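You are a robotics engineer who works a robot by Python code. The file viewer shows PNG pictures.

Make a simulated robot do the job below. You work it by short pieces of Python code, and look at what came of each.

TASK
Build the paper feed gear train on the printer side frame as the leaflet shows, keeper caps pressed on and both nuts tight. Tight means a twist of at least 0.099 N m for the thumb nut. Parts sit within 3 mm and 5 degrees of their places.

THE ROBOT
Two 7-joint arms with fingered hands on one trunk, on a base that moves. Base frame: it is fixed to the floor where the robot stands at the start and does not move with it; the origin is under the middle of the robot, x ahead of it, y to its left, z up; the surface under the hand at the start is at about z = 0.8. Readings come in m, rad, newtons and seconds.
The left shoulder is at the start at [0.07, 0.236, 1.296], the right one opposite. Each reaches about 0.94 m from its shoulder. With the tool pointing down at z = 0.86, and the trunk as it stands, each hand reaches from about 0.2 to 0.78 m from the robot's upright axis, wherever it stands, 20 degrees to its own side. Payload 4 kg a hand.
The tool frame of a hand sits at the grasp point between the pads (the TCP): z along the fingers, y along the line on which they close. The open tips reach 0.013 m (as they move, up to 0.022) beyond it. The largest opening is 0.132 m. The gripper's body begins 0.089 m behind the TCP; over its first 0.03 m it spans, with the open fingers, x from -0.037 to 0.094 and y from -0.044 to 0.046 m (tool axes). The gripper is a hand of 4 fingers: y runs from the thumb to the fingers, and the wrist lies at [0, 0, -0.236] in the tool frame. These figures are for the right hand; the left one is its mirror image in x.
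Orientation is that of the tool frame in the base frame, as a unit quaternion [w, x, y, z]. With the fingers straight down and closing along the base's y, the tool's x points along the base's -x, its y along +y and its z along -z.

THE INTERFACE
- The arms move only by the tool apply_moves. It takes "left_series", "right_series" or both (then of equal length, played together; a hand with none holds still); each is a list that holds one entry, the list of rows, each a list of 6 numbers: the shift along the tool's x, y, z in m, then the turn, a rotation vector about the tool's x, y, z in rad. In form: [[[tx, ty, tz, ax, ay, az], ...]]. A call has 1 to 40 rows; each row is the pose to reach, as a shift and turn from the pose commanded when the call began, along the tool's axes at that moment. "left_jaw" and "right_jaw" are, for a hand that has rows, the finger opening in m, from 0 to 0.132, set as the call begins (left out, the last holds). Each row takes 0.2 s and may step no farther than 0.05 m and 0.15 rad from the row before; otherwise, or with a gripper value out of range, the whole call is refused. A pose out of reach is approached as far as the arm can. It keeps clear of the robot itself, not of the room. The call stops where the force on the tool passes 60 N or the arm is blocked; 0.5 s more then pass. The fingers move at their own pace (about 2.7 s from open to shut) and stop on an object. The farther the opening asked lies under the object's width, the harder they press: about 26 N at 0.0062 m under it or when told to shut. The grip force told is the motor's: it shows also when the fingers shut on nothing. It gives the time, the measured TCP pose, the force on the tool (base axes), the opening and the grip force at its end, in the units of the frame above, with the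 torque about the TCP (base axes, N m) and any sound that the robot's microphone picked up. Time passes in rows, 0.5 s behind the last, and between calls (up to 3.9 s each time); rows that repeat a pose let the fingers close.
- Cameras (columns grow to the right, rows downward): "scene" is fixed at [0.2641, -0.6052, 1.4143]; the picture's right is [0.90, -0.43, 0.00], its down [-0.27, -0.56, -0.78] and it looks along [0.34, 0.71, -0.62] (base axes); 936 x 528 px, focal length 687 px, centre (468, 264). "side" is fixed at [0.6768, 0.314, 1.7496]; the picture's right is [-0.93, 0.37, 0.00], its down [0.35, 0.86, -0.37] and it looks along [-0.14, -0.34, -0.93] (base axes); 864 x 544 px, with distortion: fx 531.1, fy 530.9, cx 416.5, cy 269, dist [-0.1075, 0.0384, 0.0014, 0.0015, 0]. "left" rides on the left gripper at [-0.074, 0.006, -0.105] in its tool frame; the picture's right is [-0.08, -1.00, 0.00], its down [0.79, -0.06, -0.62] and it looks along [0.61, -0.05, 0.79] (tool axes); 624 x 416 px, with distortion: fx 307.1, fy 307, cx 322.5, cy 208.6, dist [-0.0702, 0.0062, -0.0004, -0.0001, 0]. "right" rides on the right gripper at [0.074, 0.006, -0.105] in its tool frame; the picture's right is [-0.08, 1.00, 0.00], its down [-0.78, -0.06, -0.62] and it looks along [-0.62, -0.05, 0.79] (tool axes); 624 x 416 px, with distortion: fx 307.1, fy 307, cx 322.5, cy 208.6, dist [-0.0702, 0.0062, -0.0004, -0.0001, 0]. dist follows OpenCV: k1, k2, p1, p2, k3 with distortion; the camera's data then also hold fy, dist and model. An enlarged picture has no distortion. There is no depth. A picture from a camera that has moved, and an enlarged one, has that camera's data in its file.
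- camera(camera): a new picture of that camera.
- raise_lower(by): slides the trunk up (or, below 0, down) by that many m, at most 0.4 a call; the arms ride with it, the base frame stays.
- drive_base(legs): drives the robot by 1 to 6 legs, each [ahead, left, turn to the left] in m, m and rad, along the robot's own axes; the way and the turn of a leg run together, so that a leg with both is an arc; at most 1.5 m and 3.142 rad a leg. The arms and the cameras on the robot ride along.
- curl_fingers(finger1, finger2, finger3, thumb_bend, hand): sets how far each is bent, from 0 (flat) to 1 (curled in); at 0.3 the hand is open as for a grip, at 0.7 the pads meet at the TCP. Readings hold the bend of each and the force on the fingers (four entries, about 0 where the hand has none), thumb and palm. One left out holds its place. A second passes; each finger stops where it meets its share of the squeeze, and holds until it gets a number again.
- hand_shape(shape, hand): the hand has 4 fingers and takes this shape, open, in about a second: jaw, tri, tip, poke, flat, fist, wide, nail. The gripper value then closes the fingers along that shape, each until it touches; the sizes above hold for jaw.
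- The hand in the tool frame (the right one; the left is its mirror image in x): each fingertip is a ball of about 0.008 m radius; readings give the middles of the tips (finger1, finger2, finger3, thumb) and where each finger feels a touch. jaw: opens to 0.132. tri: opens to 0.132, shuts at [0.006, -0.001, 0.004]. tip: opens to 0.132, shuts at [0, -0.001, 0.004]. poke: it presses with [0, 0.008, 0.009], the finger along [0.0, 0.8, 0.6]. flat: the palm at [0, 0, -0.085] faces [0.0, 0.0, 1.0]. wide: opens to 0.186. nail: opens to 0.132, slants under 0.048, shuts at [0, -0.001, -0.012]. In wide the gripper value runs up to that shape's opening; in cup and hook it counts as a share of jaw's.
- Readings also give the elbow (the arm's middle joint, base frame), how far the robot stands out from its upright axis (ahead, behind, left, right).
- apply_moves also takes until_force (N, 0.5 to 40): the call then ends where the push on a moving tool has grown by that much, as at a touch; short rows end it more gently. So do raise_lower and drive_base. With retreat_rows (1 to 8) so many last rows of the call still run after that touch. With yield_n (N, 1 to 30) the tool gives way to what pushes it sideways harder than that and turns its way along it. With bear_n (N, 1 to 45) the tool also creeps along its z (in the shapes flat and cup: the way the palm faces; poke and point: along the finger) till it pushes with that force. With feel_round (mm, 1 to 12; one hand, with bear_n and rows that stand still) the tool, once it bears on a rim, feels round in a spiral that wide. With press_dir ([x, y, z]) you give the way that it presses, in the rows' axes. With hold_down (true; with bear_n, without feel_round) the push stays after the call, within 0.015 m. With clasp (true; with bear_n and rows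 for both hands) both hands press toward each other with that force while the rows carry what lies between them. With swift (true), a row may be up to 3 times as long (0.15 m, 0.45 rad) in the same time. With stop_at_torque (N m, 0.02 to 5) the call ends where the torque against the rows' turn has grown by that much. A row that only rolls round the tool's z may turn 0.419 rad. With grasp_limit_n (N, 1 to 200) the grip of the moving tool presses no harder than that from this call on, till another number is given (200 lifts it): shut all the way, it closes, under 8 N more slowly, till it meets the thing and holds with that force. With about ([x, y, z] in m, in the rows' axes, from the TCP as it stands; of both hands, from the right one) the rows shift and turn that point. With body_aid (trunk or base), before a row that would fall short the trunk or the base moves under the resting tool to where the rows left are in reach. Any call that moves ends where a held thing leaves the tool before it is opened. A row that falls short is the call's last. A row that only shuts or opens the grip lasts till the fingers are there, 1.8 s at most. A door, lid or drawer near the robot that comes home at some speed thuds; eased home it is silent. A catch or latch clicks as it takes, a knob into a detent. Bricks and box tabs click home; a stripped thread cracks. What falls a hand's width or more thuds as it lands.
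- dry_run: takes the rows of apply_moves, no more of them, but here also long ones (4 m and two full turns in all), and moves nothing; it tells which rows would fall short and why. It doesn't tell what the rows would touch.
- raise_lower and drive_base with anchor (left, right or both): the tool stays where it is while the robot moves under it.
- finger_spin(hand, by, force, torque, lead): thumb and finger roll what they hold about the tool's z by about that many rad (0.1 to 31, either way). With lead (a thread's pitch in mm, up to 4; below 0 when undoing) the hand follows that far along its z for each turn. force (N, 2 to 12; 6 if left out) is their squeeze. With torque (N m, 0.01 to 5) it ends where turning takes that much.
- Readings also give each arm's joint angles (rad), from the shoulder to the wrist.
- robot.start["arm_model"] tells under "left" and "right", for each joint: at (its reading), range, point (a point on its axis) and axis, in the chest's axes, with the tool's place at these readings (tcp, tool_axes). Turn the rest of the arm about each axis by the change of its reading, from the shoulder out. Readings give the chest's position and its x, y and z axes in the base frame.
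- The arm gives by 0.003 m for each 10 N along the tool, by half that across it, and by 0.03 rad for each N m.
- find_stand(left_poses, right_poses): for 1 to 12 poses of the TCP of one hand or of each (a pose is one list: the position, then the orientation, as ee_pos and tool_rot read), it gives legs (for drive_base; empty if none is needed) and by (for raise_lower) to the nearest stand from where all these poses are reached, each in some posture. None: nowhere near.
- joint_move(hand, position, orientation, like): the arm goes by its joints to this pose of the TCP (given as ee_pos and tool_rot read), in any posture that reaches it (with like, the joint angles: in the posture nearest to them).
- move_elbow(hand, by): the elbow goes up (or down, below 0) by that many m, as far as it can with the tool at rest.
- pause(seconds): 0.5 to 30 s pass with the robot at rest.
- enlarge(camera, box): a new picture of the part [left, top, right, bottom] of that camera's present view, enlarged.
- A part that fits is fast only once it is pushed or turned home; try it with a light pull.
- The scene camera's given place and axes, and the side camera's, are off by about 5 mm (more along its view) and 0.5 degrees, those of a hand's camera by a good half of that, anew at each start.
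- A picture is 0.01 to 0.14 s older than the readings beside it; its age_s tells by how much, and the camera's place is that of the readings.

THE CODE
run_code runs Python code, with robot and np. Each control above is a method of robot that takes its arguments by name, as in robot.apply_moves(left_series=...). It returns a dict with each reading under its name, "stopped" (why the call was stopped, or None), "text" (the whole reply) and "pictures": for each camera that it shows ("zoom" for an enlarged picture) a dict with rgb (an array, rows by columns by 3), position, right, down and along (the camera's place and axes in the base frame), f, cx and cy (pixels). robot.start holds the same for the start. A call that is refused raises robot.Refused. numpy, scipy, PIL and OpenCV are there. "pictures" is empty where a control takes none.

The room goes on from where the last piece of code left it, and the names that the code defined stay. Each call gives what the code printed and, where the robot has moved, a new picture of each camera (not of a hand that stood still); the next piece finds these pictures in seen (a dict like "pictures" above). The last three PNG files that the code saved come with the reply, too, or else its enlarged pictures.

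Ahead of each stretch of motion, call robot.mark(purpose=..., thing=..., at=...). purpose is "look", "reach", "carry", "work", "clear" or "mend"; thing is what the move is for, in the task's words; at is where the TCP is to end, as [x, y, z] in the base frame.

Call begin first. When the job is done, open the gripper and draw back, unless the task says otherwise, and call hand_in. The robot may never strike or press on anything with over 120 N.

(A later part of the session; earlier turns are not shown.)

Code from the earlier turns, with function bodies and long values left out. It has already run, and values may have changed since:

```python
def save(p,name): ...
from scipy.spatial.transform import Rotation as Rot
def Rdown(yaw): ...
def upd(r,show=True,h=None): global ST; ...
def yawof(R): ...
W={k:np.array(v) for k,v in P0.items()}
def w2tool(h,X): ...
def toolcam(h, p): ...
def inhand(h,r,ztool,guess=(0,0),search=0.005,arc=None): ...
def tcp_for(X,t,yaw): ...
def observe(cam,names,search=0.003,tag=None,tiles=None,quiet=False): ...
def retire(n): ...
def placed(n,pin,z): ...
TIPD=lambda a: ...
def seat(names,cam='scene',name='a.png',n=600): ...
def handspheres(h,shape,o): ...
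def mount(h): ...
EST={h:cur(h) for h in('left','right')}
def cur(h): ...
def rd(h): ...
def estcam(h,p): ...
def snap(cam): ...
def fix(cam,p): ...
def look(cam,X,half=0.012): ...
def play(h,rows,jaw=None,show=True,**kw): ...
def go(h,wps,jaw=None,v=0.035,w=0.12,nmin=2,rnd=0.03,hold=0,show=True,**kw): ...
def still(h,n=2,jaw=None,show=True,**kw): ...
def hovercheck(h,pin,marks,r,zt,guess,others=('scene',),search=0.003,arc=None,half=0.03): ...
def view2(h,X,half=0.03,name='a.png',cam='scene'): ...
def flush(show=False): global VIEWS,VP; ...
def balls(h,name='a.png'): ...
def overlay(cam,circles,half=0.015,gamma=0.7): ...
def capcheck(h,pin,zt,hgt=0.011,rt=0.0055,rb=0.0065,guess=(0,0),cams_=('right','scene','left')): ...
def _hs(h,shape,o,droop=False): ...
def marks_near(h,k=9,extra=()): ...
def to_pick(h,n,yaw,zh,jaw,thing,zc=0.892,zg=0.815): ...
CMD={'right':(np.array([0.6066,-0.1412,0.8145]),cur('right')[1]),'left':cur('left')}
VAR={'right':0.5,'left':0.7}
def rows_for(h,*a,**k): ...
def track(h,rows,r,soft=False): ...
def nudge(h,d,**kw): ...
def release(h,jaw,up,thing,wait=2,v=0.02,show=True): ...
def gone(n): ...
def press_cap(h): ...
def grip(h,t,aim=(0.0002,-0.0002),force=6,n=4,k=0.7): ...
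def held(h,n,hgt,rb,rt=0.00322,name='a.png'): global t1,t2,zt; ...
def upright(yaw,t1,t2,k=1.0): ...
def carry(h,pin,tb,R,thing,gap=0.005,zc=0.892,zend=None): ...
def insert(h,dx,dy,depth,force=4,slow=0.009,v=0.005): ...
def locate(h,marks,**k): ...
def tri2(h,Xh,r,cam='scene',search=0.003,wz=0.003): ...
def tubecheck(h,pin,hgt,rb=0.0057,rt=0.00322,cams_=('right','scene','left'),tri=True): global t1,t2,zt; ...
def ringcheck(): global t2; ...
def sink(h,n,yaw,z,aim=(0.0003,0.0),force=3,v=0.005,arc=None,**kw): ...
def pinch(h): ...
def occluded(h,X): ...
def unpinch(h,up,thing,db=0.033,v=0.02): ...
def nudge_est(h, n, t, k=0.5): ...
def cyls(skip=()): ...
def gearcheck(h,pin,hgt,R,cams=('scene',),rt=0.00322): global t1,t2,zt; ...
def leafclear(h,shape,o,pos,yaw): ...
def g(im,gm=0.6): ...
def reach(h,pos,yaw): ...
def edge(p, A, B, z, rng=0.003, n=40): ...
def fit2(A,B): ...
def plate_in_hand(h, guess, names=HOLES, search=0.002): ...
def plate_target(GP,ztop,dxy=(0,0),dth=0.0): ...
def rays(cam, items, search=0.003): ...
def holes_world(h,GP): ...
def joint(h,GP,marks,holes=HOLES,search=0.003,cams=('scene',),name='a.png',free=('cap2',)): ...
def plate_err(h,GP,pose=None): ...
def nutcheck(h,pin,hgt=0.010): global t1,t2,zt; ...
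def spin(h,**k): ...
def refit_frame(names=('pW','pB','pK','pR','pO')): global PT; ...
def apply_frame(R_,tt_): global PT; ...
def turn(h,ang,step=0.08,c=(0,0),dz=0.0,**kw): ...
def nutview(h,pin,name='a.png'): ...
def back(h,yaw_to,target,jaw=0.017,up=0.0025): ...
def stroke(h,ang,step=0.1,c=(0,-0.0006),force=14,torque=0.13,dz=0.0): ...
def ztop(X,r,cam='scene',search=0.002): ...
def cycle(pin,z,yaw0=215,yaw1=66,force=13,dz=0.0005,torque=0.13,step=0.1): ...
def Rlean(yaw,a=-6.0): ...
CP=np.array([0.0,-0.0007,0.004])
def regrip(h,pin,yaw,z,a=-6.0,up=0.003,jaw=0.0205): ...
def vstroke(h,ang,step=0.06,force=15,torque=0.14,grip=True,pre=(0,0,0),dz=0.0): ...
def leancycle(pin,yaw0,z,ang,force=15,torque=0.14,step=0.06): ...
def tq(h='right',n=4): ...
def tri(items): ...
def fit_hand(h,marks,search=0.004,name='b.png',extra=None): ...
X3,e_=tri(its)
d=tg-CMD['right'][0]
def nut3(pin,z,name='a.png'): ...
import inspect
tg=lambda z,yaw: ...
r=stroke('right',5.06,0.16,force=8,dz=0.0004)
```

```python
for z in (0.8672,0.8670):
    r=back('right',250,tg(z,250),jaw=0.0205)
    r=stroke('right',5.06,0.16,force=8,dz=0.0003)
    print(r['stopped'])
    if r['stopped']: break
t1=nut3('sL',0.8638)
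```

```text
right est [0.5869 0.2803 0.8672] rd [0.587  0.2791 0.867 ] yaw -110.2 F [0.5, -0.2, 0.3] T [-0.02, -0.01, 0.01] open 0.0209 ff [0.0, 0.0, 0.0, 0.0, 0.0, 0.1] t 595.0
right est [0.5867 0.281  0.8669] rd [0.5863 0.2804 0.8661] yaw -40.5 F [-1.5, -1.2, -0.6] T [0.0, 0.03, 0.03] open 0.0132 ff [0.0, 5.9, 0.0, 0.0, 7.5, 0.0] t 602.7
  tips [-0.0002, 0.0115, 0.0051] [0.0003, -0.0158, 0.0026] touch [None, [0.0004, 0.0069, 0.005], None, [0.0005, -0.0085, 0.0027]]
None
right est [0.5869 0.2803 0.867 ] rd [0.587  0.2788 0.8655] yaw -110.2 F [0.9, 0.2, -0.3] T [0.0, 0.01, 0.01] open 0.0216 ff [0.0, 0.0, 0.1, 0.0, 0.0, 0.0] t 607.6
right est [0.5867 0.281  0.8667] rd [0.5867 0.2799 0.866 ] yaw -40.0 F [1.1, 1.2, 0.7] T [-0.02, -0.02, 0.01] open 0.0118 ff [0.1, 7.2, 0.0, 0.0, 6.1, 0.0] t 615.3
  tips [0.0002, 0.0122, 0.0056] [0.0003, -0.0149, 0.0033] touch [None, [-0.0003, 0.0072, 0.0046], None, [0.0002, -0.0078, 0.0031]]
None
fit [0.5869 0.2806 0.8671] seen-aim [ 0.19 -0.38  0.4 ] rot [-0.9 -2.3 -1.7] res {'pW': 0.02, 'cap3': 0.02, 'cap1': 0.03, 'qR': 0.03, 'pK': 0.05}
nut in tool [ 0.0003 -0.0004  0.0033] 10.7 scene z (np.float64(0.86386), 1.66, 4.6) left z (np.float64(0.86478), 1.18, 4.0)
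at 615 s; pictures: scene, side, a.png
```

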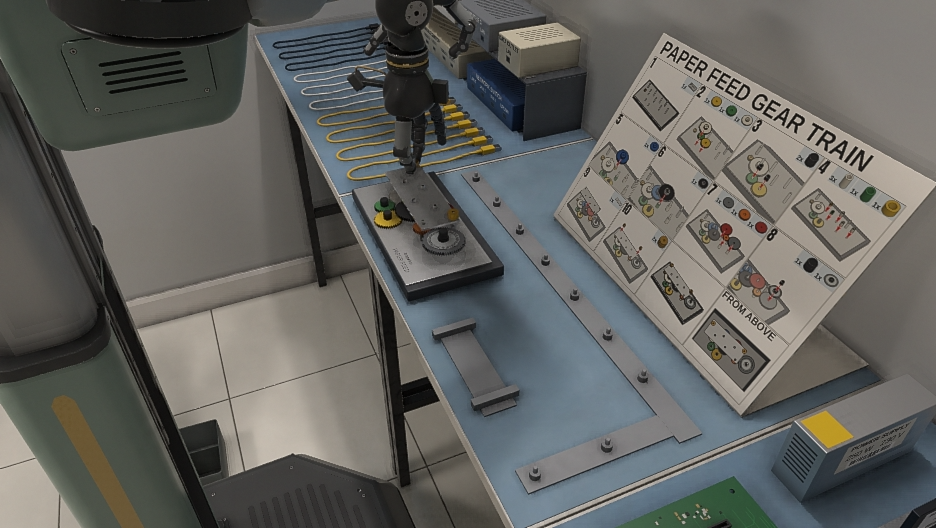

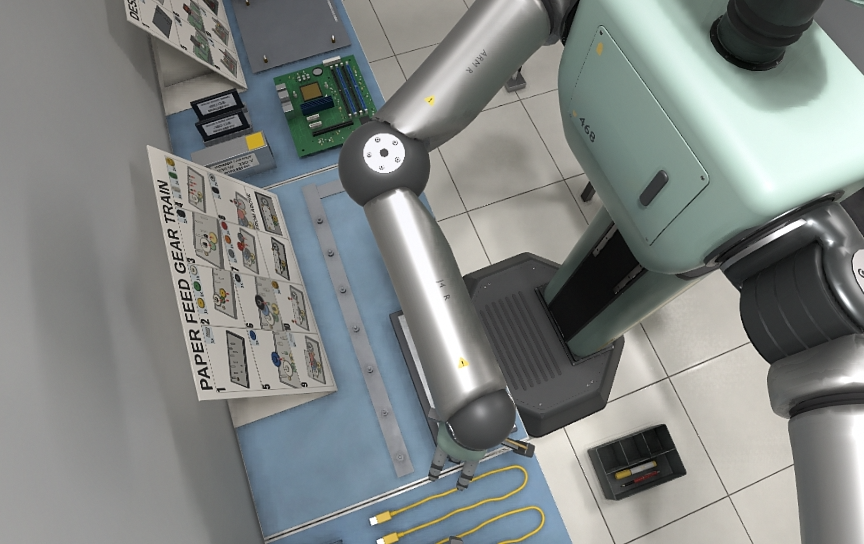

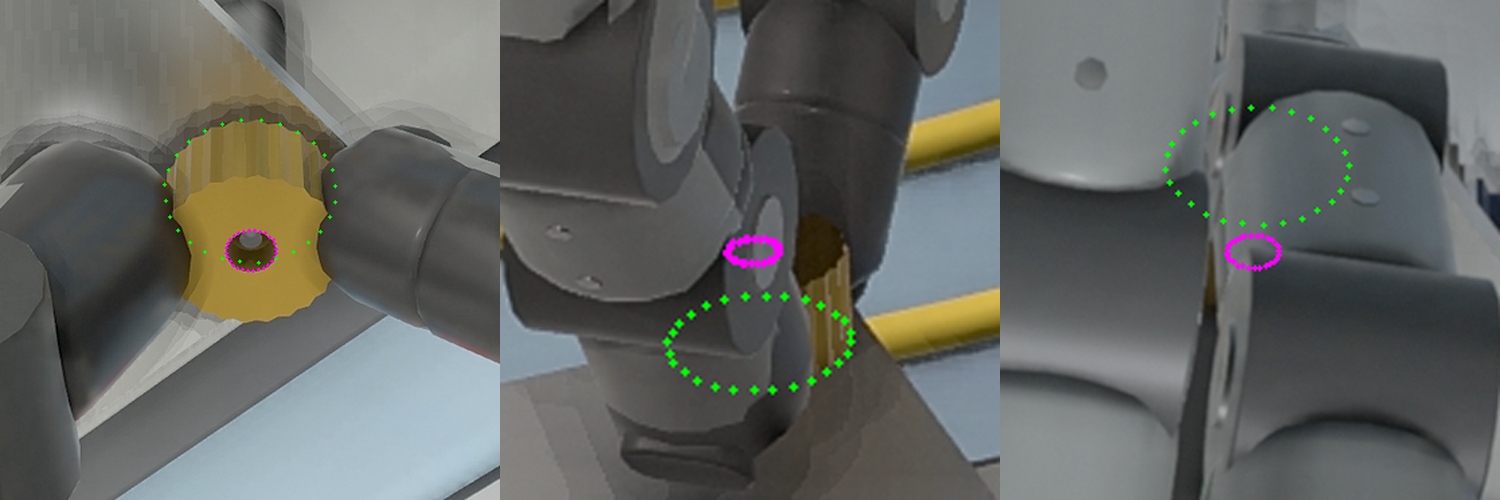

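```python
r=back('right',250,tg(0.8668,250),jaw=0.0205)
r=stroke('right',5.06,0.14,force=9,torque=0.09,dz=0.0002)
print(r['stopped'])
t1=nut3('sL',0.8633)
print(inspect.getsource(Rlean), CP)
```

```text
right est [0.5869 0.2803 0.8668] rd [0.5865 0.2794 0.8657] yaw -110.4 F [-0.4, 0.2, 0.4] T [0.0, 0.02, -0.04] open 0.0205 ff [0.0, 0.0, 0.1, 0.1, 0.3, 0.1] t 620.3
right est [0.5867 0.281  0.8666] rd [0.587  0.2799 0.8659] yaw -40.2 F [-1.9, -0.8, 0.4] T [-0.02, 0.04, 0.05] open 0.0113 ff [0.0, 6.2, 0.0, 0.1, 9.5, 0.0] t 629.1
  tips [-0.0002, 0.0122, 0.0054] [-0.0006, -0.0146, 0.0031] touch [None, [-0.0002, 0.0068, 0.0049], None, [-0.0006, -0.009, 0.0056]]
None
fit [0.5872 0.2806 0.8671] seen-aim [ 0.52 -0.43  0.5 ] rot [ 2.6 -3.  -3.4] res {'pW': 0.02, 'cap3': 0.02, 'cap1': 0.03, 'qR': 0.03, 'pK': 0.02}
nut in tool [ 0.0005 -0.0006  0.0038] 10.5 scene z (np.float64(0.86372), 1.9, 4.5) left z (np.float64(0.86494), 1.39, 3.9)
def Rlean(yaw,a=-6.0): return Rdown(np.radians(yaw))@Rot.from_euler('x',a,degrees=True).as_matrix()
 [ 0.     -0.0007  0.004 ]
at 629 s; pictures: scene, side, a.png
```

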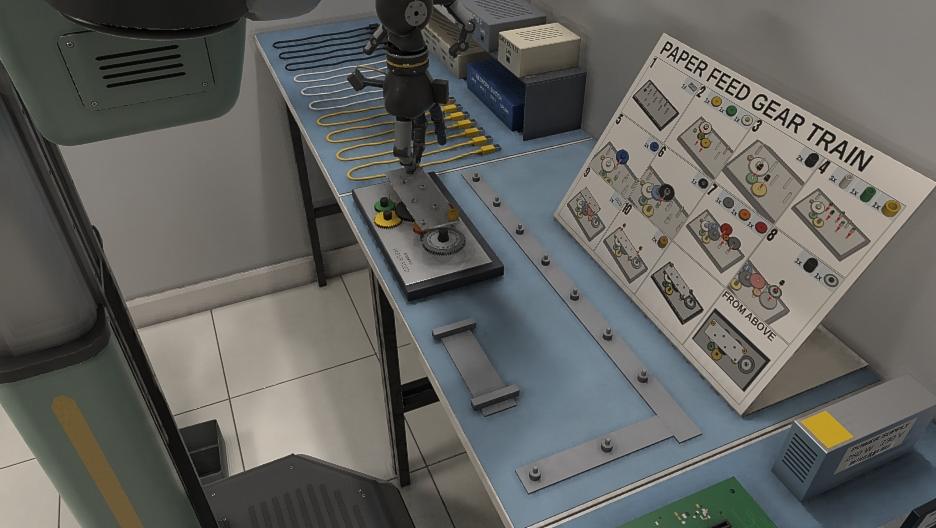

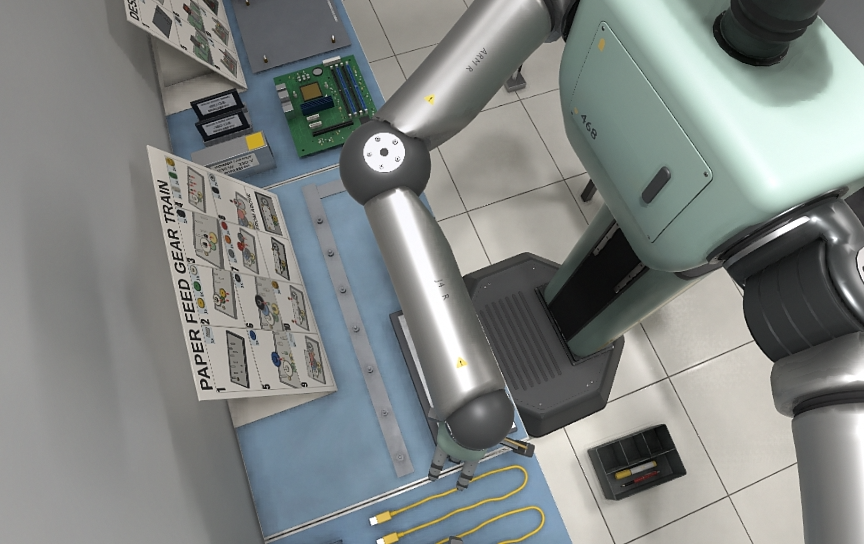

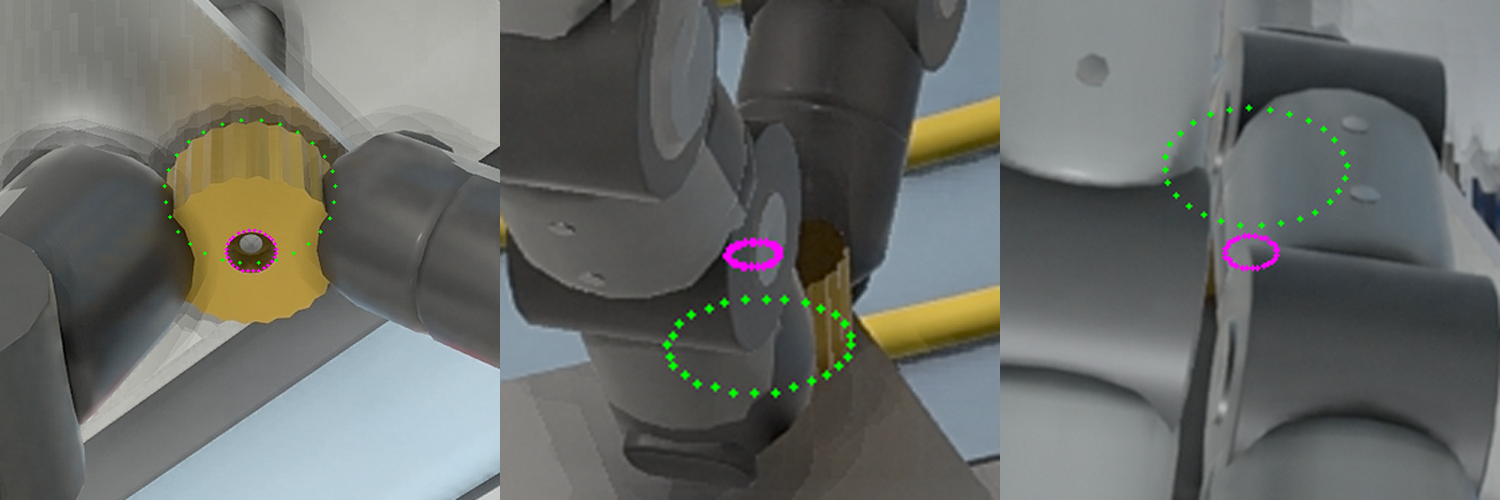

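```python
def regrip2(h,pin,yaw,z,a=-6.0,up=0.003,jaw=0.0205):
    p0,R0=CMD[h]; y0=yawof(R0); y0=y0%360 if y0<-60 else y0
    ang=-np.radians(yaw-y0); n=int(np.ceil(abs(ang)/0.36))
    rows=[[0.0]*6,[0,0,-up,0,0,0]]+[[0,0,-up,0,0,float(x)] for x in np.linspace(0,ang,n+1)[1:]]
    R=Rlean(yaw,a); tg_=np.r_[W[pin][:2],0]-R@CP; tg_[2]=z
    rv=Rot.from_matrix(R0.T@R).as_rotvec()
    for P in (tg_+[0,0,up*0.6],tg_):
        d=R0.T@(P-p0); rows.append([float(x) for x in np.r_[d,rv]])
    return rows
rows=regrip2('right','sL',215,0.866)
for x in rows[-4:]: print(np.round(x,4))
d=robot.dry_run(right_series=[rows]); print(d['text'][:600])
```

```text
[ 0.      0.     -0.003   0.      0.     -4.1069]
[ 0.      0.     -0.003   0.      0.     -4.4491]
[-0.0003 -0.0007 -0.0012 -0.0736 -0.096   1.8322]
[-0.0003 -0.0007  0.0006 -0.0736 -0.096   1.8322]
right hand would fall short: row 16, 17 (row 16: joint 2, 5, 7 at its end (1 is at the shoulder); short by 0.001 m and 1.169 rad; no clear posture reaches the last pose from here; it does with the base 0.071 m ahead and 0.071 to the left; it does with the tool turned by [0.436, 0.297, 0.0] rad about the base axes; with body_aid the robot looks for a place from which the rows are in reach)
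right fingertips at the last pose, as now bent (base frame): [[0.649, 0.229, 0.87], [0.594, 0.269, 0.862], [0.612, 0.202, 0.87], [0.578, 0.291, 0.861]]
at 629 s; pictures: scene, side
```

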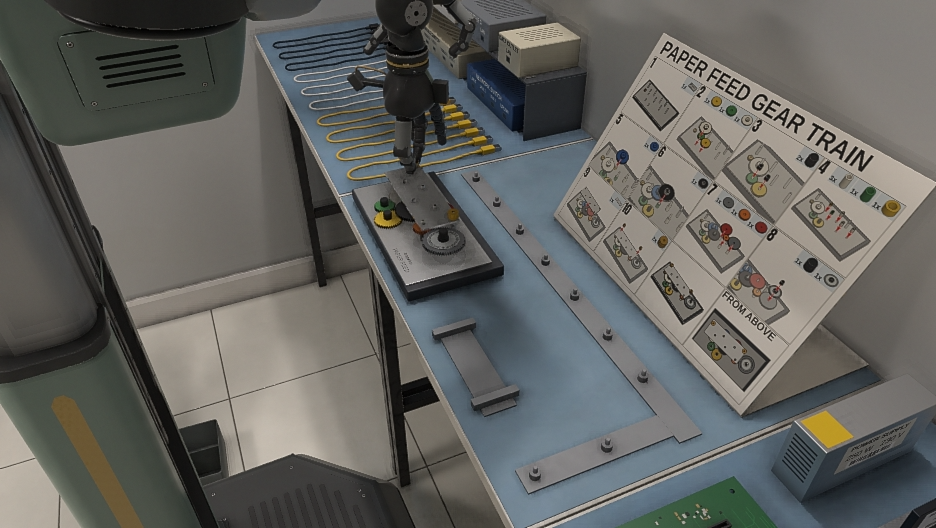

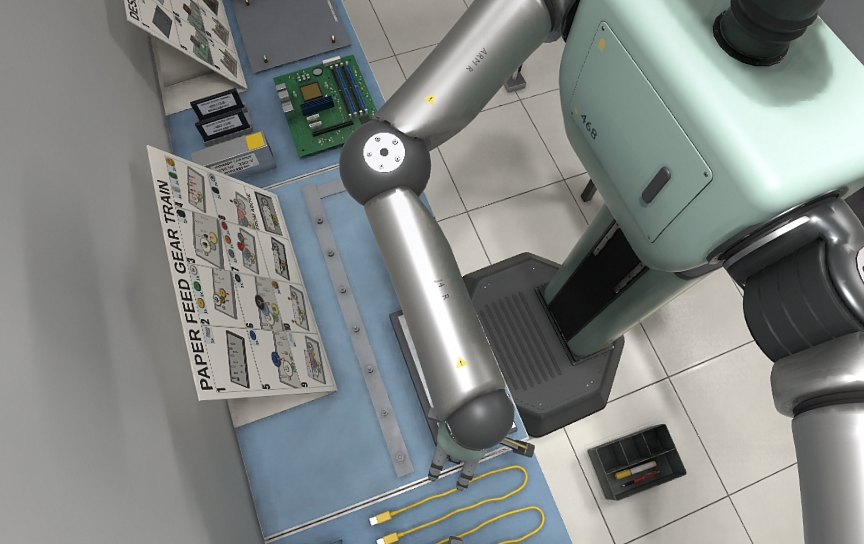

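```python
def regrip2(h,pin,yaw,z,a=-6.0,up=0.003):
    p0,R0=CMD[h]; y0=yawof(R0); y0=y0%360 if y0<-60 else y0
    ang=-np.radians(yaw-y0); n=int(np.ceil(abs(ang)/0.36))
    rows=[[0.0]*6,[0,0,-up,0,0,0]]+[[0,0,-up,0,0,float(x)] for x in np.linspace(0,ang,n+1)[1:]]
    R=Rlean(yaw,a); tg_=np.r_[W[pin][:2],0]-R@CP; tg_[2]=z
    rv=Rot.from_matrix(R0.T@R).as_rotvec()
    if rv[2]*ang<0: rv=rv-2*np.pi*rv/np.linalg.norm(rv)
    for P in (tg_+[0,0,up*0.6],tg_):
        d=R0.T@(P-p0); rows.append([float(x) for x in np.r_[d,rv]])
    return rows
for yaw in (215,200):
    rows=regrip2('right','sL',yaw,0.866)
    print(np.round(rows[-1],4))
    d=robot.dry_run(right_series=[rows]); print(d['text'][:500])
    # continue with leaned stroke
    p0,R0=CMD['right']; ext=[]
    for y in np.linspace(yaw,62,12)[1:]:
        R=Rlean(y); t=np.r_[W['sL'][:2],0]-R@CP; t[2]=0.866
        rv=Rot.from_matrix(R0.T@R).as_rotvec()
        if rv[2]>0: rv=rv-2*np.pi*rv/np.linalg.norm(rv)
        ext.append([float(x) for x in np.r_[R0.T@(t-p0),rv]])
    d=robot.dry_run(right_series=[rows+ext]); print(d['text'][:500])
```

```text
[-0.0003 -0.0007  0.0006  0.1782  0.2326 -4.4374]
every row is in reach
right fingertips at the last pose, as now bent (base frame): [[0.649, 0.229, 0.87], [0.594, 0.269, 0.862], [0.612, 0.202, 0.87], [0.578, 0.291, 0.861]]
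right hand would fall short: row 18, 19, 20, 21, 22, 23 (row 18: joint 2, 5 at its end (1 is at the shoulder); short by 0.003 m and 0.227 rad; another posture of the arm reaches the last pose; with body_aid the robot looks for a place from which the rows are in reach)
right fingertips at the last pose, as now bent (base frame): [[0.507, 0.296, 0.87], [0.575, 0.286, 0.862], [0.528, 0.337, 0.87], [0.599, 0.273, 0.861]]
[-0.0002 -0.0007  0.0006  0.1262  0.219  -4.1781]
every row is in reach
right fingertips at the last pose, as now bent (base frame): [[0.634, 0.215, 0.87], [0.591, 0.268, 0.862], [0.591, 0.198, 0.87], [0.581, 0.293, 0.861]]
right hand would fall short: row 17, 18, 19, 20, 21, 22 (row 17: joint 2, 5 at its end (1 is at the shoulder); short by 0.003 m and 0.209 rad; another posture of the arm reaches the last pose; with body_aid the robot looks for a place from which the rows are in reach)
right fingertips at the last pose, as now bent (base frame): [[0.507, 0.296, 0.87], [0.575, 0.286, 0.862], [0.528, 0.337, 0.87], [0.599, 0.273, 0.861]]
at 629 s; pictures: scene, side
```

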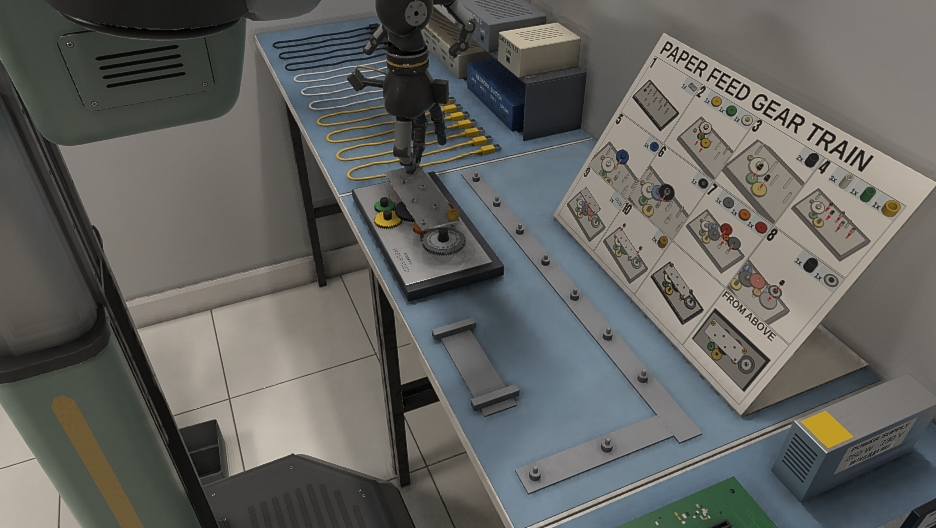

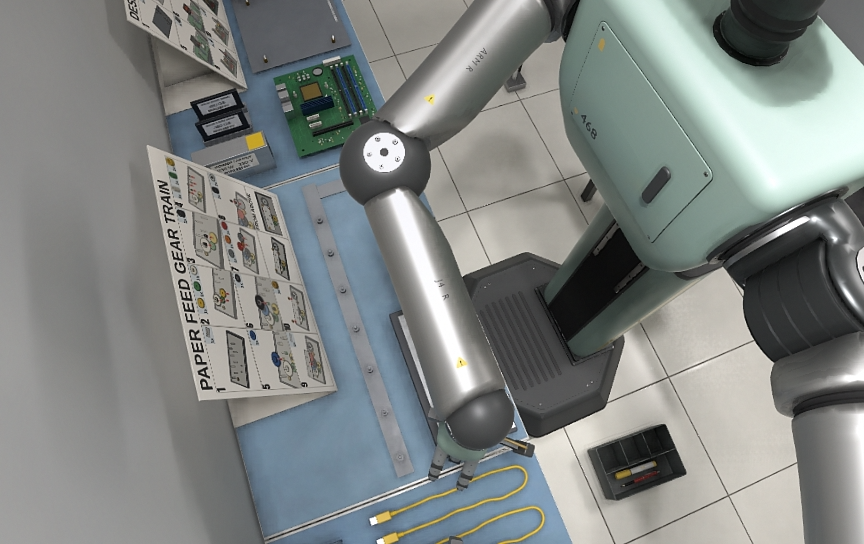

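```python
def lean_pose(yaw,z,a=-6.0,pin='sL'):
    R=Rlean(yaw,a); t=np.r_[W[pin][:2],0]-R@CP; t[2]=z; return t,R
t,R=lean_pose(212,0.866)
r=back('right',212,tg(0.8685,212),jaw=0.0205)
r=play('right',rows_for('right',[(t,R)],v=0.002,w=0.1,rnd=0))
p0,R0=CMD['right']; ax=R0.T@np.array([0,0,-1.0])
rows=[[float(x) for x in np.r_[CP-Rot.from_rotvec(ax*a).apply(CP),ax*a]] for a in np.linspace(0,2.6,27)[1:]]
d=robot.dry_run(right_series=[rows]); print(d['text'][:500])
t1=nut3('sL',0.8633)
```

```text
right est [0.5866 0.28   0.8685] rd [0.5875 0.278  0.8693] yaw -148.3 F [0.4, 0.0, 0.8] T [-0.04, -0.02, 0.02] open 0.0203 ff [0.1, 0.1, 0.1, 0.1, 0.0, 0.1] t 633.7
  !! estimate differs from reading 0.003688583616204629 0.036339423765084866
right est [0.5874 0.2768 0.8666] rd [0.5874 0.2768 0.8666] yaw -148.1 F [1.4, 0.4, 0.1] T [0.0, -0.01, -0.01] open 0.0203 ff [0.0, 0.0, 0.0, 0.0, 0.1, 0.0] t 634.6
every row is in reach
right fingertips at the last pose, as now bent (base frame): [[0.485, 0.304, 0.885], [0.569, 0.286, 0.863], [0.506, 0.344, 0.885], [0.603, 0.269, 0.862]]
fit [0.5863 0.2778 0.868 ] seen-aim [-1.07  1.02  1.36] rot [-0.2 -4.9 -1.3] res {'pW': 0.03, 'cap3': 0.02, 'cap1': 0.03, 'qR': 0.04, 'pK': 0.1}
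nut in tool [ 0.0013 -0.0027  0.0045] 8.0 scene z (np.float64(0.86364), 0.06, 6.3) left z (np.float64(0.86383), 0.1, 6.4)
at 635 s; pictures: scene, right, side, a.png
```

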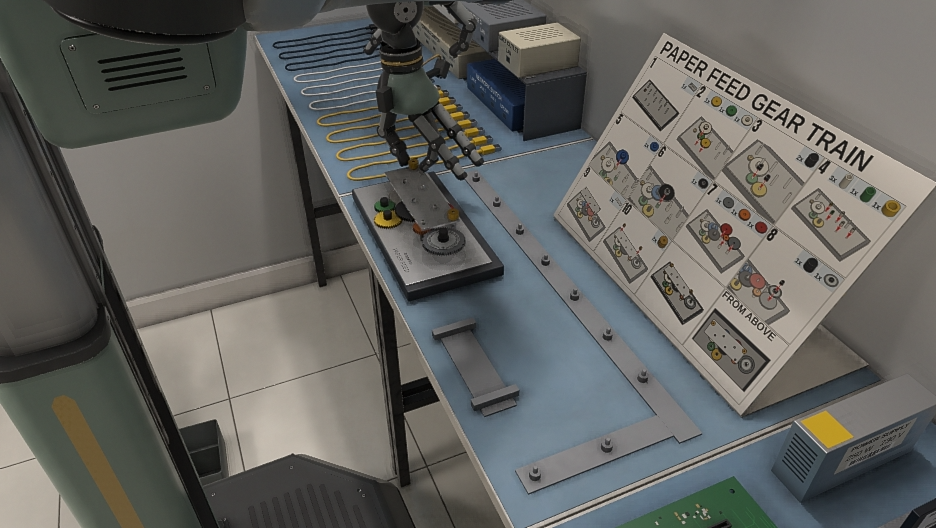

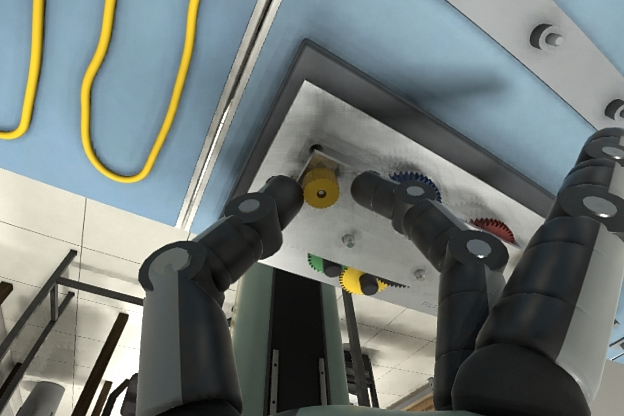

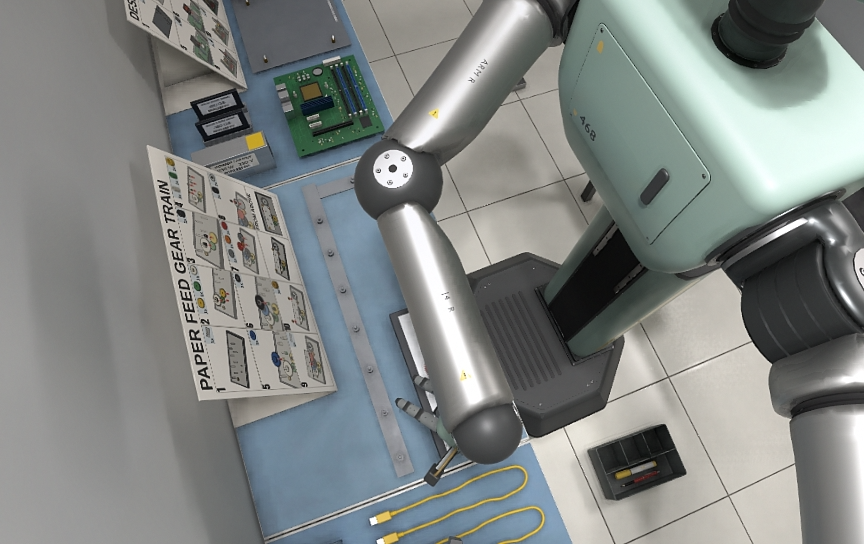

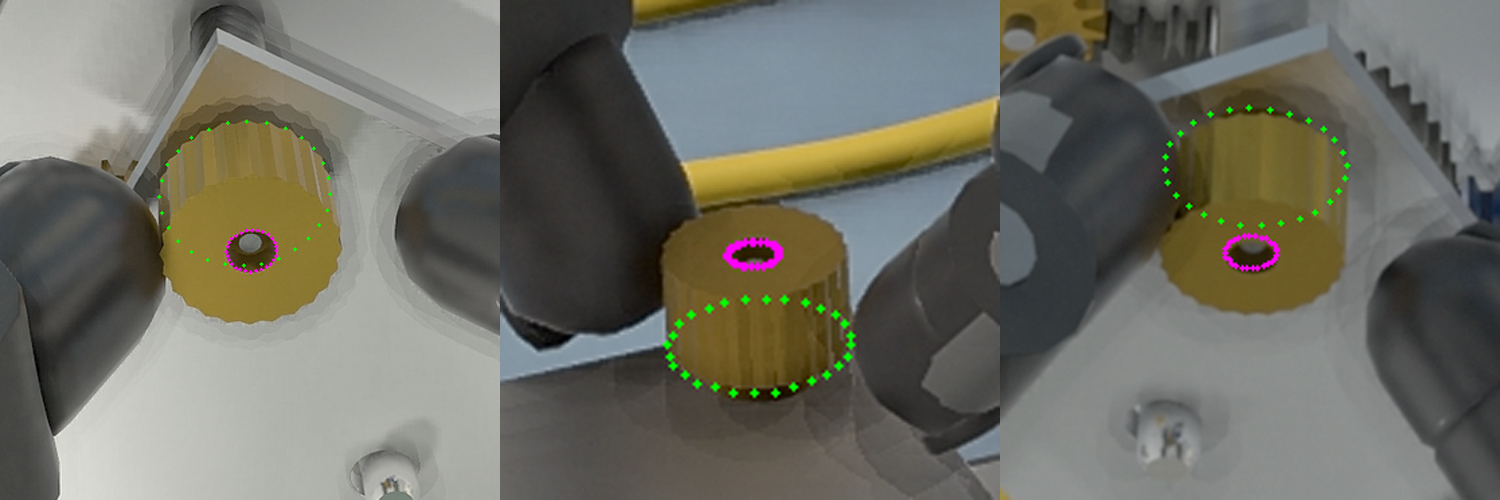

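```python
r=robot.pause(seconds=0.5); upd(r,False)
print(r['text'])
for j in robot.start['arm_model']['right']['joints'] if 'joints' in robot.start['arm_model']['right'] else robot.start['arm_model']['right']: print(j)
print(CMD['right'], rd('right'))
```

```text
clock: 635.1
left_ee_pos: [0.6911, 0.441, 0.9598]
left_tool_rot: [0.0, -0.486, 0.874, -0.003]
left_contact_force: [0.1, -0.6, 0.6]
left_mean force: [0.12, -0.21, -0.26]
left_ft_torque: [0.02, -0.01, -0.01]
left_opening: 0.0554
left_gripper_force: 0.1
left_shape: nail
left_bend: [0.01, 0.55, 0.01, 0.42]
left_finger forces: [0.0, 0.0, 0.0, 0.1, 0.1, 0.1]
left_fingertips: [[-0.0239, 0.1032, -0.0116], [-0.0001, 0.0363, -0.006], [0.0231, 0.1016, -0.012], [-0.0002, -0.0363, -0.0064]]
left_joint angles: [1.862, 1.044, -2.087, 1.899, -1.271, 0.051, -1.297]
left_elbow: [0.4739, 0.6097, 1.358]
right_ee_pos: [0.5873, 0.2769, 0.8666]
right_tool_rot: [0.033, 0.961, 0.275, 0.01]
right_contact_force: [0.2, 0.1, 0.3]
right_mean force: [-0.19, -0.06, 0.48]
right_ft_torque: [0.0, 0.0, 0.0]
right_opening: 0.0203
right_gripper_force: 0.0
right_shape: tip
right_bend: [0.01, 0.64, 0.01, 0.63]
right_finger forces: [0.0, 0.1, 0.0, 0.0, 0.1, 0.0]
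right_fingertips: [[0.0228, 0.1021, -0.0119], [-0.0003, 0.0174, 0.0051], [-0.0225, 0.1017, -0.0118], [0.0004, -0.0207, 0.0025]]
right_joint angles: [1.325, -0.405, -1.761, 1.199, -1.463, -0.216, -2.079]
right_elbow: [0.575, 0.0168, 1.2331]
trunk travel left (down, up): [-0.793, 0.147]
robot x, y, heading: [0.2104, 0.089, -0.006]
stands out: [0.555, 0.288, 0.606, 0.308]
chest position: [0.2134, 0.0916, 1.3126]
chest axes: [[1.0, -0.0033, -0.0034], [0.0033, 1.0, -0.0024], [0.0034, 0.0024, 1.0]]
at
range
point
axis
slides
tcp
tool_axes
(array([0.5874, 0.2768, 0.8666]), array([[ 0.8486,  0.5278,  0.0354],
       [ 0.529 , -0.8466, -0.0585],
       [-0.0009,  0.0684, -0.9977]])) (array([0.5873, 0.2769, 0.8666]), array([[ 0.8486,  0.5277,  0.0374],
       [ 0.529 , -0.8466, -0.0579],
       [ 0.0011,  0.0689, -0.9976]]))
at 635 s; pictures: scene, side
```

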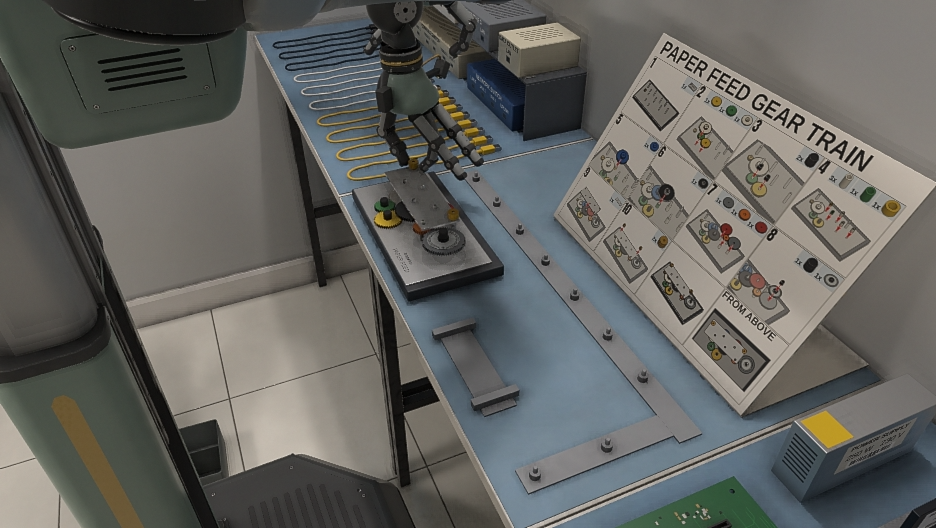

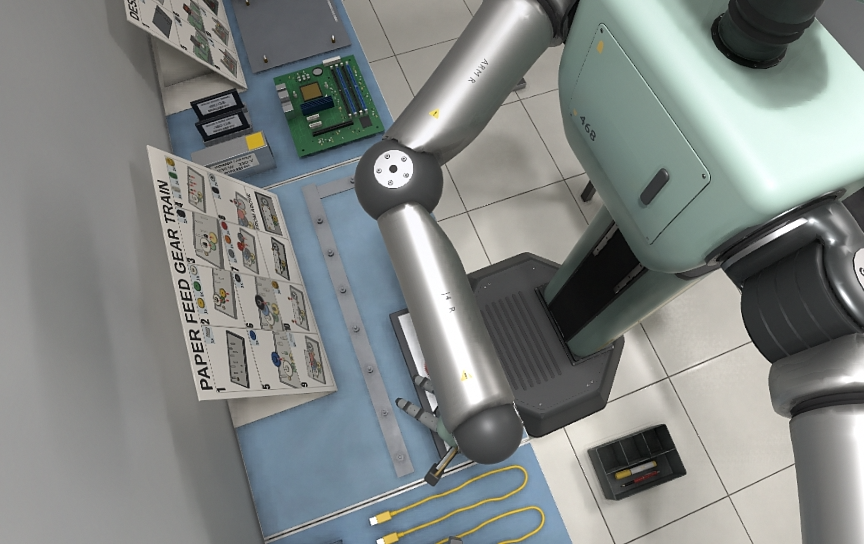

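```python
am=robot.start['arm_model']['right']
print(np.array(am['range'])); print(am['at']); print(np.array(am['axis'])); print(np.array(am['point'])); print(am['slides'], am['tcp'], am['tool_axes'])
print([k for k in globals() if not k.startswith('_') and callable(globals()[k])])
```

```text
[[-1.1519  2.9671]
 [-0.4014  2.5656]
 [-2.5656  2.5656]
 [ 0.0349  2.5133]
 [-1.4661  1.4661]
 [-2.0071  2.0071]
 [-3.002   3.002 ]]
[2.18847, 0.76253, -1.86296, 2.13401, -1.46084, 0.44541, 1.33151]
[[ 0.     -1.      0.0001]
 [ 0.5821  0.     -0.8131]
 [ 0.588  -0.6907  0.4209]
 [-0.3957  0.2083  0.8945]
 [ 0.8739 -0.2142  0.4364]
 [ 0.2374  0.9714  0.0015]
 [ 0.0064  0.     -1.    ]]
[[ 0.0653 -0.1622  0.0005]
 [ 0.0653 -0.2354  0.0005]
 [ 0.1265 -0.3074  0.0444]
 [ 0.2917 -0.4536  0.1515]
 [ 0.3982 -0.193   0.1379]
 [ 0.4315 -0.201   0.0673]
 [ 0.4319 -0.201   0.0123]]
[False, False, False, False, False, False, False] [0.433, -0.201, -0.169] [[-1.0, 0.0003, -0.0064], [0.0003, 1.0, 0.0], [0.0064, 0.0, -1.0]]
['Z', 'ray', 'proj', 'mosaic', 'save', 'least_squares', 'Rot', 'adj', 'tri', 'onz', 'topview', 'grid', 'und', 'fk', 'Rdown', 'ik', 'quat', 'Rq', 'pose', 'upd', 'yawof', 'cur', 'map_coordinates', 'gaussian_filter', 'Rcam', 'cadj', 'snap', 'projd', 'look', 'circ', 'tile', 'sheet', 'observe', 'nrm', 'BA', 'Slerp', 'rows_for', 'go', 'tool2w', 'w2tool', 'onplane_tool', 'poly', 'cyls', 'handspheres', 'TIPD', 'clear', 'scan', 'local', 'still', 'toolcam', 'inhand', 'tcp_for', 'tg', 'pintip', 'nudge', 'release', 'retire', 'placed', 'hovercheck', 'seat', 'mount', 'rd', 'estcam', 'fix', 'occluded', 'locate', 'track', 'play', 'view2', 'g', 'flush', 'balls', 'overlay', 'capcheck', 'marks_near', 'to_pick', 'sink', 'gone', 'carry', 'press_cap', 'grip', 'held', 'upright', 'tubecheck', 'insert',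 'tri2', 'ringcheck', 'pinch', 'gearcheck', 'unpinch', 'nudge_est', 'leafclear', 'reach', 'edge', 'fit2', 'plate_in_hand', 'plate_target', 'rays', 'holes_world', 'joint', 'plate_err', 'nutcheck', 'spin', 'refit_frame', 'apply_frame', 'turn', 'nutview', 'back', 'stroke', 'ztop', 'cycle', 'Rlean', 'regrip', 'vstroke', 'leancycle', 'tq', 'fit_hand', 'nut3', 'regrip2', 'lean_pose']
at 635 s; pictures: none, as the robot has not moved
```

```python
from scipy.optimize import minimize
rg=np.array(am['range']); at=np.array(am['at']); AX=np.array(am['axis']); PT=np.array(am['point'])
def fkc(q):
    p=np.array(am['tcp'],float); R=np.array(am['tool_axes'],float).T
    for i in range(6,-1,-1):
        Q=Rot.from_rotvec(AX[i]/np.linalg.norm(AX[i])*(q[i]-at[i])).as_matrix(); p=PT[i]+Q@(p-PT[i]); R=Q@R
    return p,R
cp=np.array(r['chest position']); cR=np.array(r['chest axes']).T
q0=np.array(r['right_joint angles']); p,R=fkc(q0); off=rd('right')[0]-(cp+cR@p); print('model off',off, Rot.from_matrix((cR@R).T@rd('right')[1]).as_rotvec())
def margin(t,R,dz,dy=0):
    def con(x):
        p,Rr=fkc(x[:7]); return np.r_[(cp+[0,dy,dz]+cR@p+off-t)*5,Rot.from_matrix((cR@Rr).T@R).as_rotvec()]
    best=minimize(lambda x:-x[7],np.r_[q0[:6],-2.079+np.radians((212-(yawof(R)%360))),0],constraints=[{'type':'eq','fun':con},{'type':'ineq','fun':lambda x:np.r_[x[:7]-rg[:,0]-x[7],rg[:,1]-x[:7]-x[7]]}],method='SLSQP')
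    return best.x[7],best.x[:7]
for dz in (0,0.04,0.08,0.12):
    print(dz,[ (y,round(margin(*lean_pose(y,0.866),dz)[0],3)) for y in (212,180,150,120,90,62)])
```

```text
model off [ 0.0035 -0.0005 -0.001 ] [ 0.0036 -0.0029 -0.0009]
0 [(212, np.float64(-0.043)), (180, np.float64(-0.061)), (150, np.float64(-0.05)), (120, np.float64(-0.013)), (90, np.float64(0.042)), (62, np.float64(0.094))]
0.04 [(212, np.float64(-0.042)), (180, np.float64(-0.066)), (150, np.float64(-0.06)), (120, np.float64(-0.024)), (90, np.float64(0.033)), (62, np.float64(0.088))]
0.08 [(212, np.float64(-0.04)), (180, np.float64(-0.074)), (150, np.float64(-0.076)), (120, np.float64(-0.042)), (90, np.float64(0.018)), (62, np.float64(0.078))]
0.12 [(212, np.float64(-0.01)), (180, np.float64(-0.002)), (150, np.float64(0.01)), (120, np.float64(0.006)), (90, np.float64(-0.005)), (62, np.float64(0.06))]
at 635 s; pictures: none, as the robot has not moved
```

```python
print([ (y,round(margin(*lean_pose(y,0.866,a=0),0)[0],3)) for y in (212,180,150,120,90,62)])
print([ (y,round(margin(*lean_pose(y,0.866,a=-5),0)[0],3)) for y in (130,120,110,100,90,62,40)])
fit_hand('right',[m for m in ['pW','cap3','cap1','qW','qR','nutA','pK'] if not occluded('right',W[m])],0.002,name=None)
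print(EST['right'])
CMD['right']=(EST['right'][0].copy(),EST['right'][1].copy())
r=play('right',rows_for('right',[(tg(0.8671,212),Rdown(np.radians(212)))],v=0.002,w=0.05,rnd=0))
t1=nut3('sL',0.8637)
```

```text
[(212, np.float64(0.05)), (180, np.float64(0.05)), (150, np.float64(0.05)), (120, np.float64(0.049)), (90, np.float64(0.048)), (62, np.float64(0.047))]
[(130, np.float64(-0.013)), (120, np.float64(-0.001)), (110, np.float64(0.013)), (100, np.float64(0.028)), (90, np.float64(0.044)), (62, np.float64(0.087)), (40, np.float64(0.113))]
fit [0.5863 0.278  0.868 ] seen-aim [-1.14  1.21  1.42] rot [-2.7 -5.3 -1.1] res {'pW': 0.03, 'cap3': 0.09, 'cap1': 0.19, 'qR': 0.05, 'pK': 0.93}
(array([0.5863, 0.278 , 0.868 ]), array([[ 0.8492,  0.5265,  0.0406],
       [ 0.528 , -0.847 , -0.0612],
       [ 0.0022,  0.0734, -0.9973]]))
right est [0.5866 0.28   0.8671] rd [0.5867 0.2787 0.8659] yaw -148.1 F [0.5, -1.4, 3.5] T [-0.08, -0.06, -0.03] open 0.021 ff [0.0, 4.0, 0.0, 0.1, 0.0, 0.0] t 636.1
fit [0.5862 0.2798 0.8673] seen-aim [-0.39 -0.25  0.15] rot [-3.9 -6.  -1.8] res {'pW': 0.05, 'cap3': 0.07, 'cap1': 0.19, 'qR': 0.05, 'pK': 0.71}
nut in tool [ 0.0007 -0.0007  0.0035] 8.9 scene z (np.float64(0.86363), 0.04, 6.7) left z (np.float64(0.8636), 0.08, 6.2)
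at 636 s; pictures: scene, right, side, a.png
```

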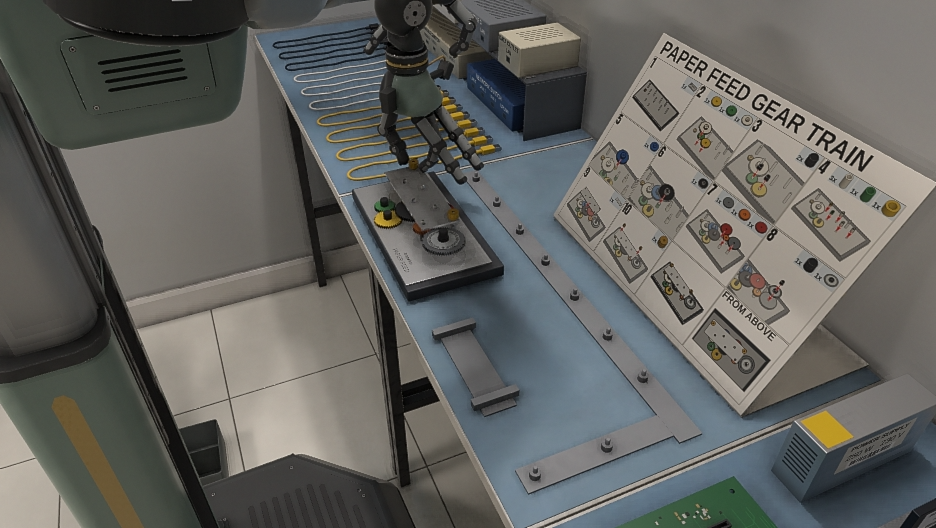

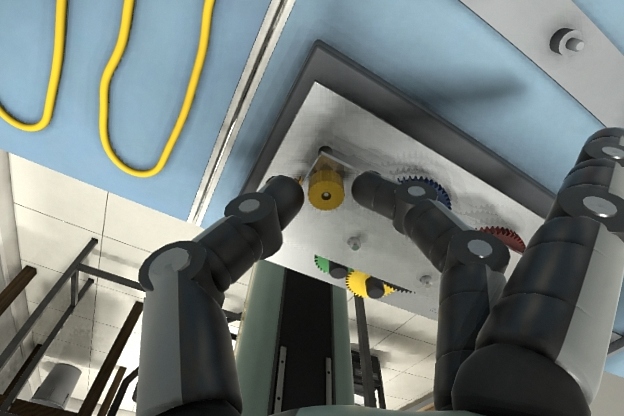

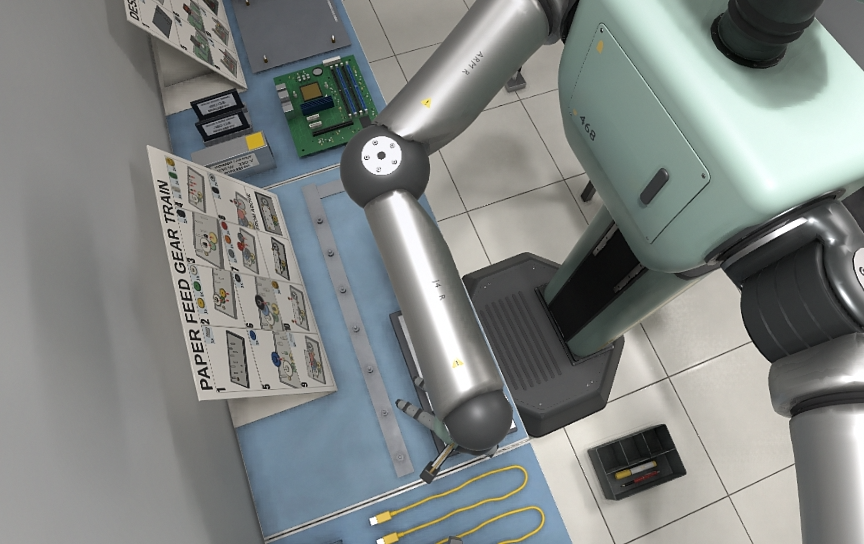

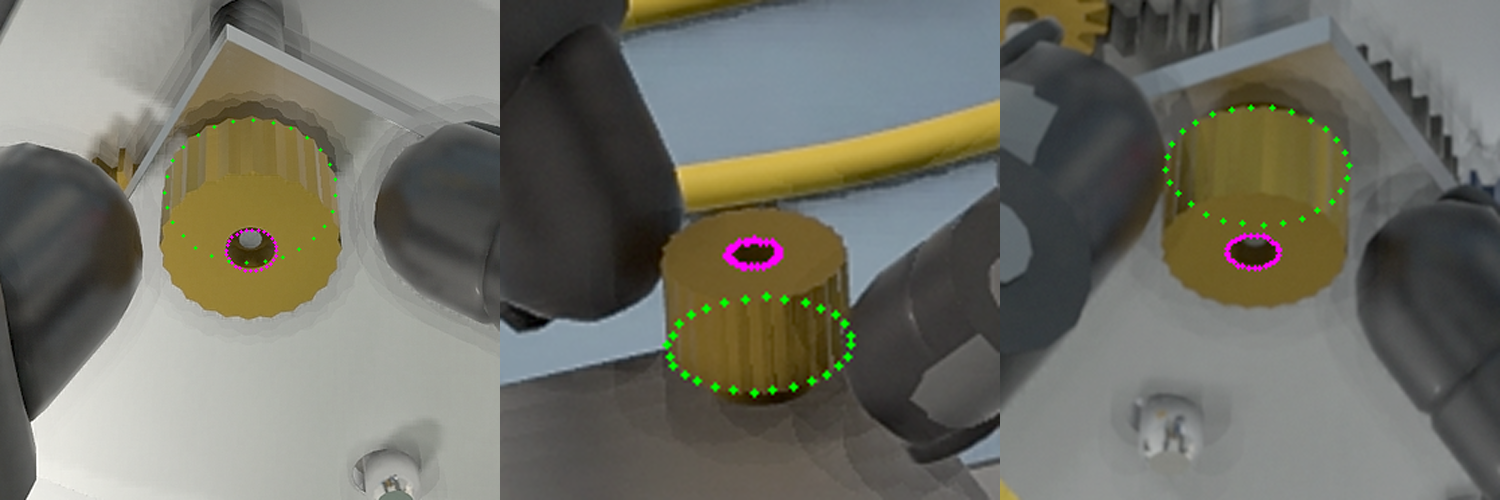

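```python
r=vstroke('right',4.35,0.12,force=9,torque=0.1,pre=(0.0004,0,-0.0006))
print(r['stopped'])
t1=nut3('sL',0.8632)
```

```text
right est [0.587  0.2814 0.8677] rd [0.5863 0.2808 0.8683] yaw -37.3 F [-0.7, -2.5, 0.0] T [-0.03, 0.03, 0.04] open 0.0108 ff [0.1, 6.5, 0.0, 0.0, 10.3, 0.0] t 644.7
  tips [0.0002, 0.012, 0.0049] [0.0001, -0.0153, 0.004] touch [None, [0.0005, 0.0064, 0.0055], None, [-0.0003, -0.0093, 0.0043]]
None
fit [0.5873 0.2807 0.8675] seen-aim [ 0.26 -0.68 -0.17] rot [ 0.1 -4.   0.2] res {'pW': 0.03, 'cap3': 0.03, 'cap1': 0.06, 'qR': 0.03, 'pK': 0.04}
nut in tool [ 0.0008 -0.0006  0.0043] 10.9 scene z (np.float64(0.86221), 0.51, 4.1) left z (np.float64(0.86411), 1.93, 3.8)
at 645 s; pictures: scene, right, side, a.png
```

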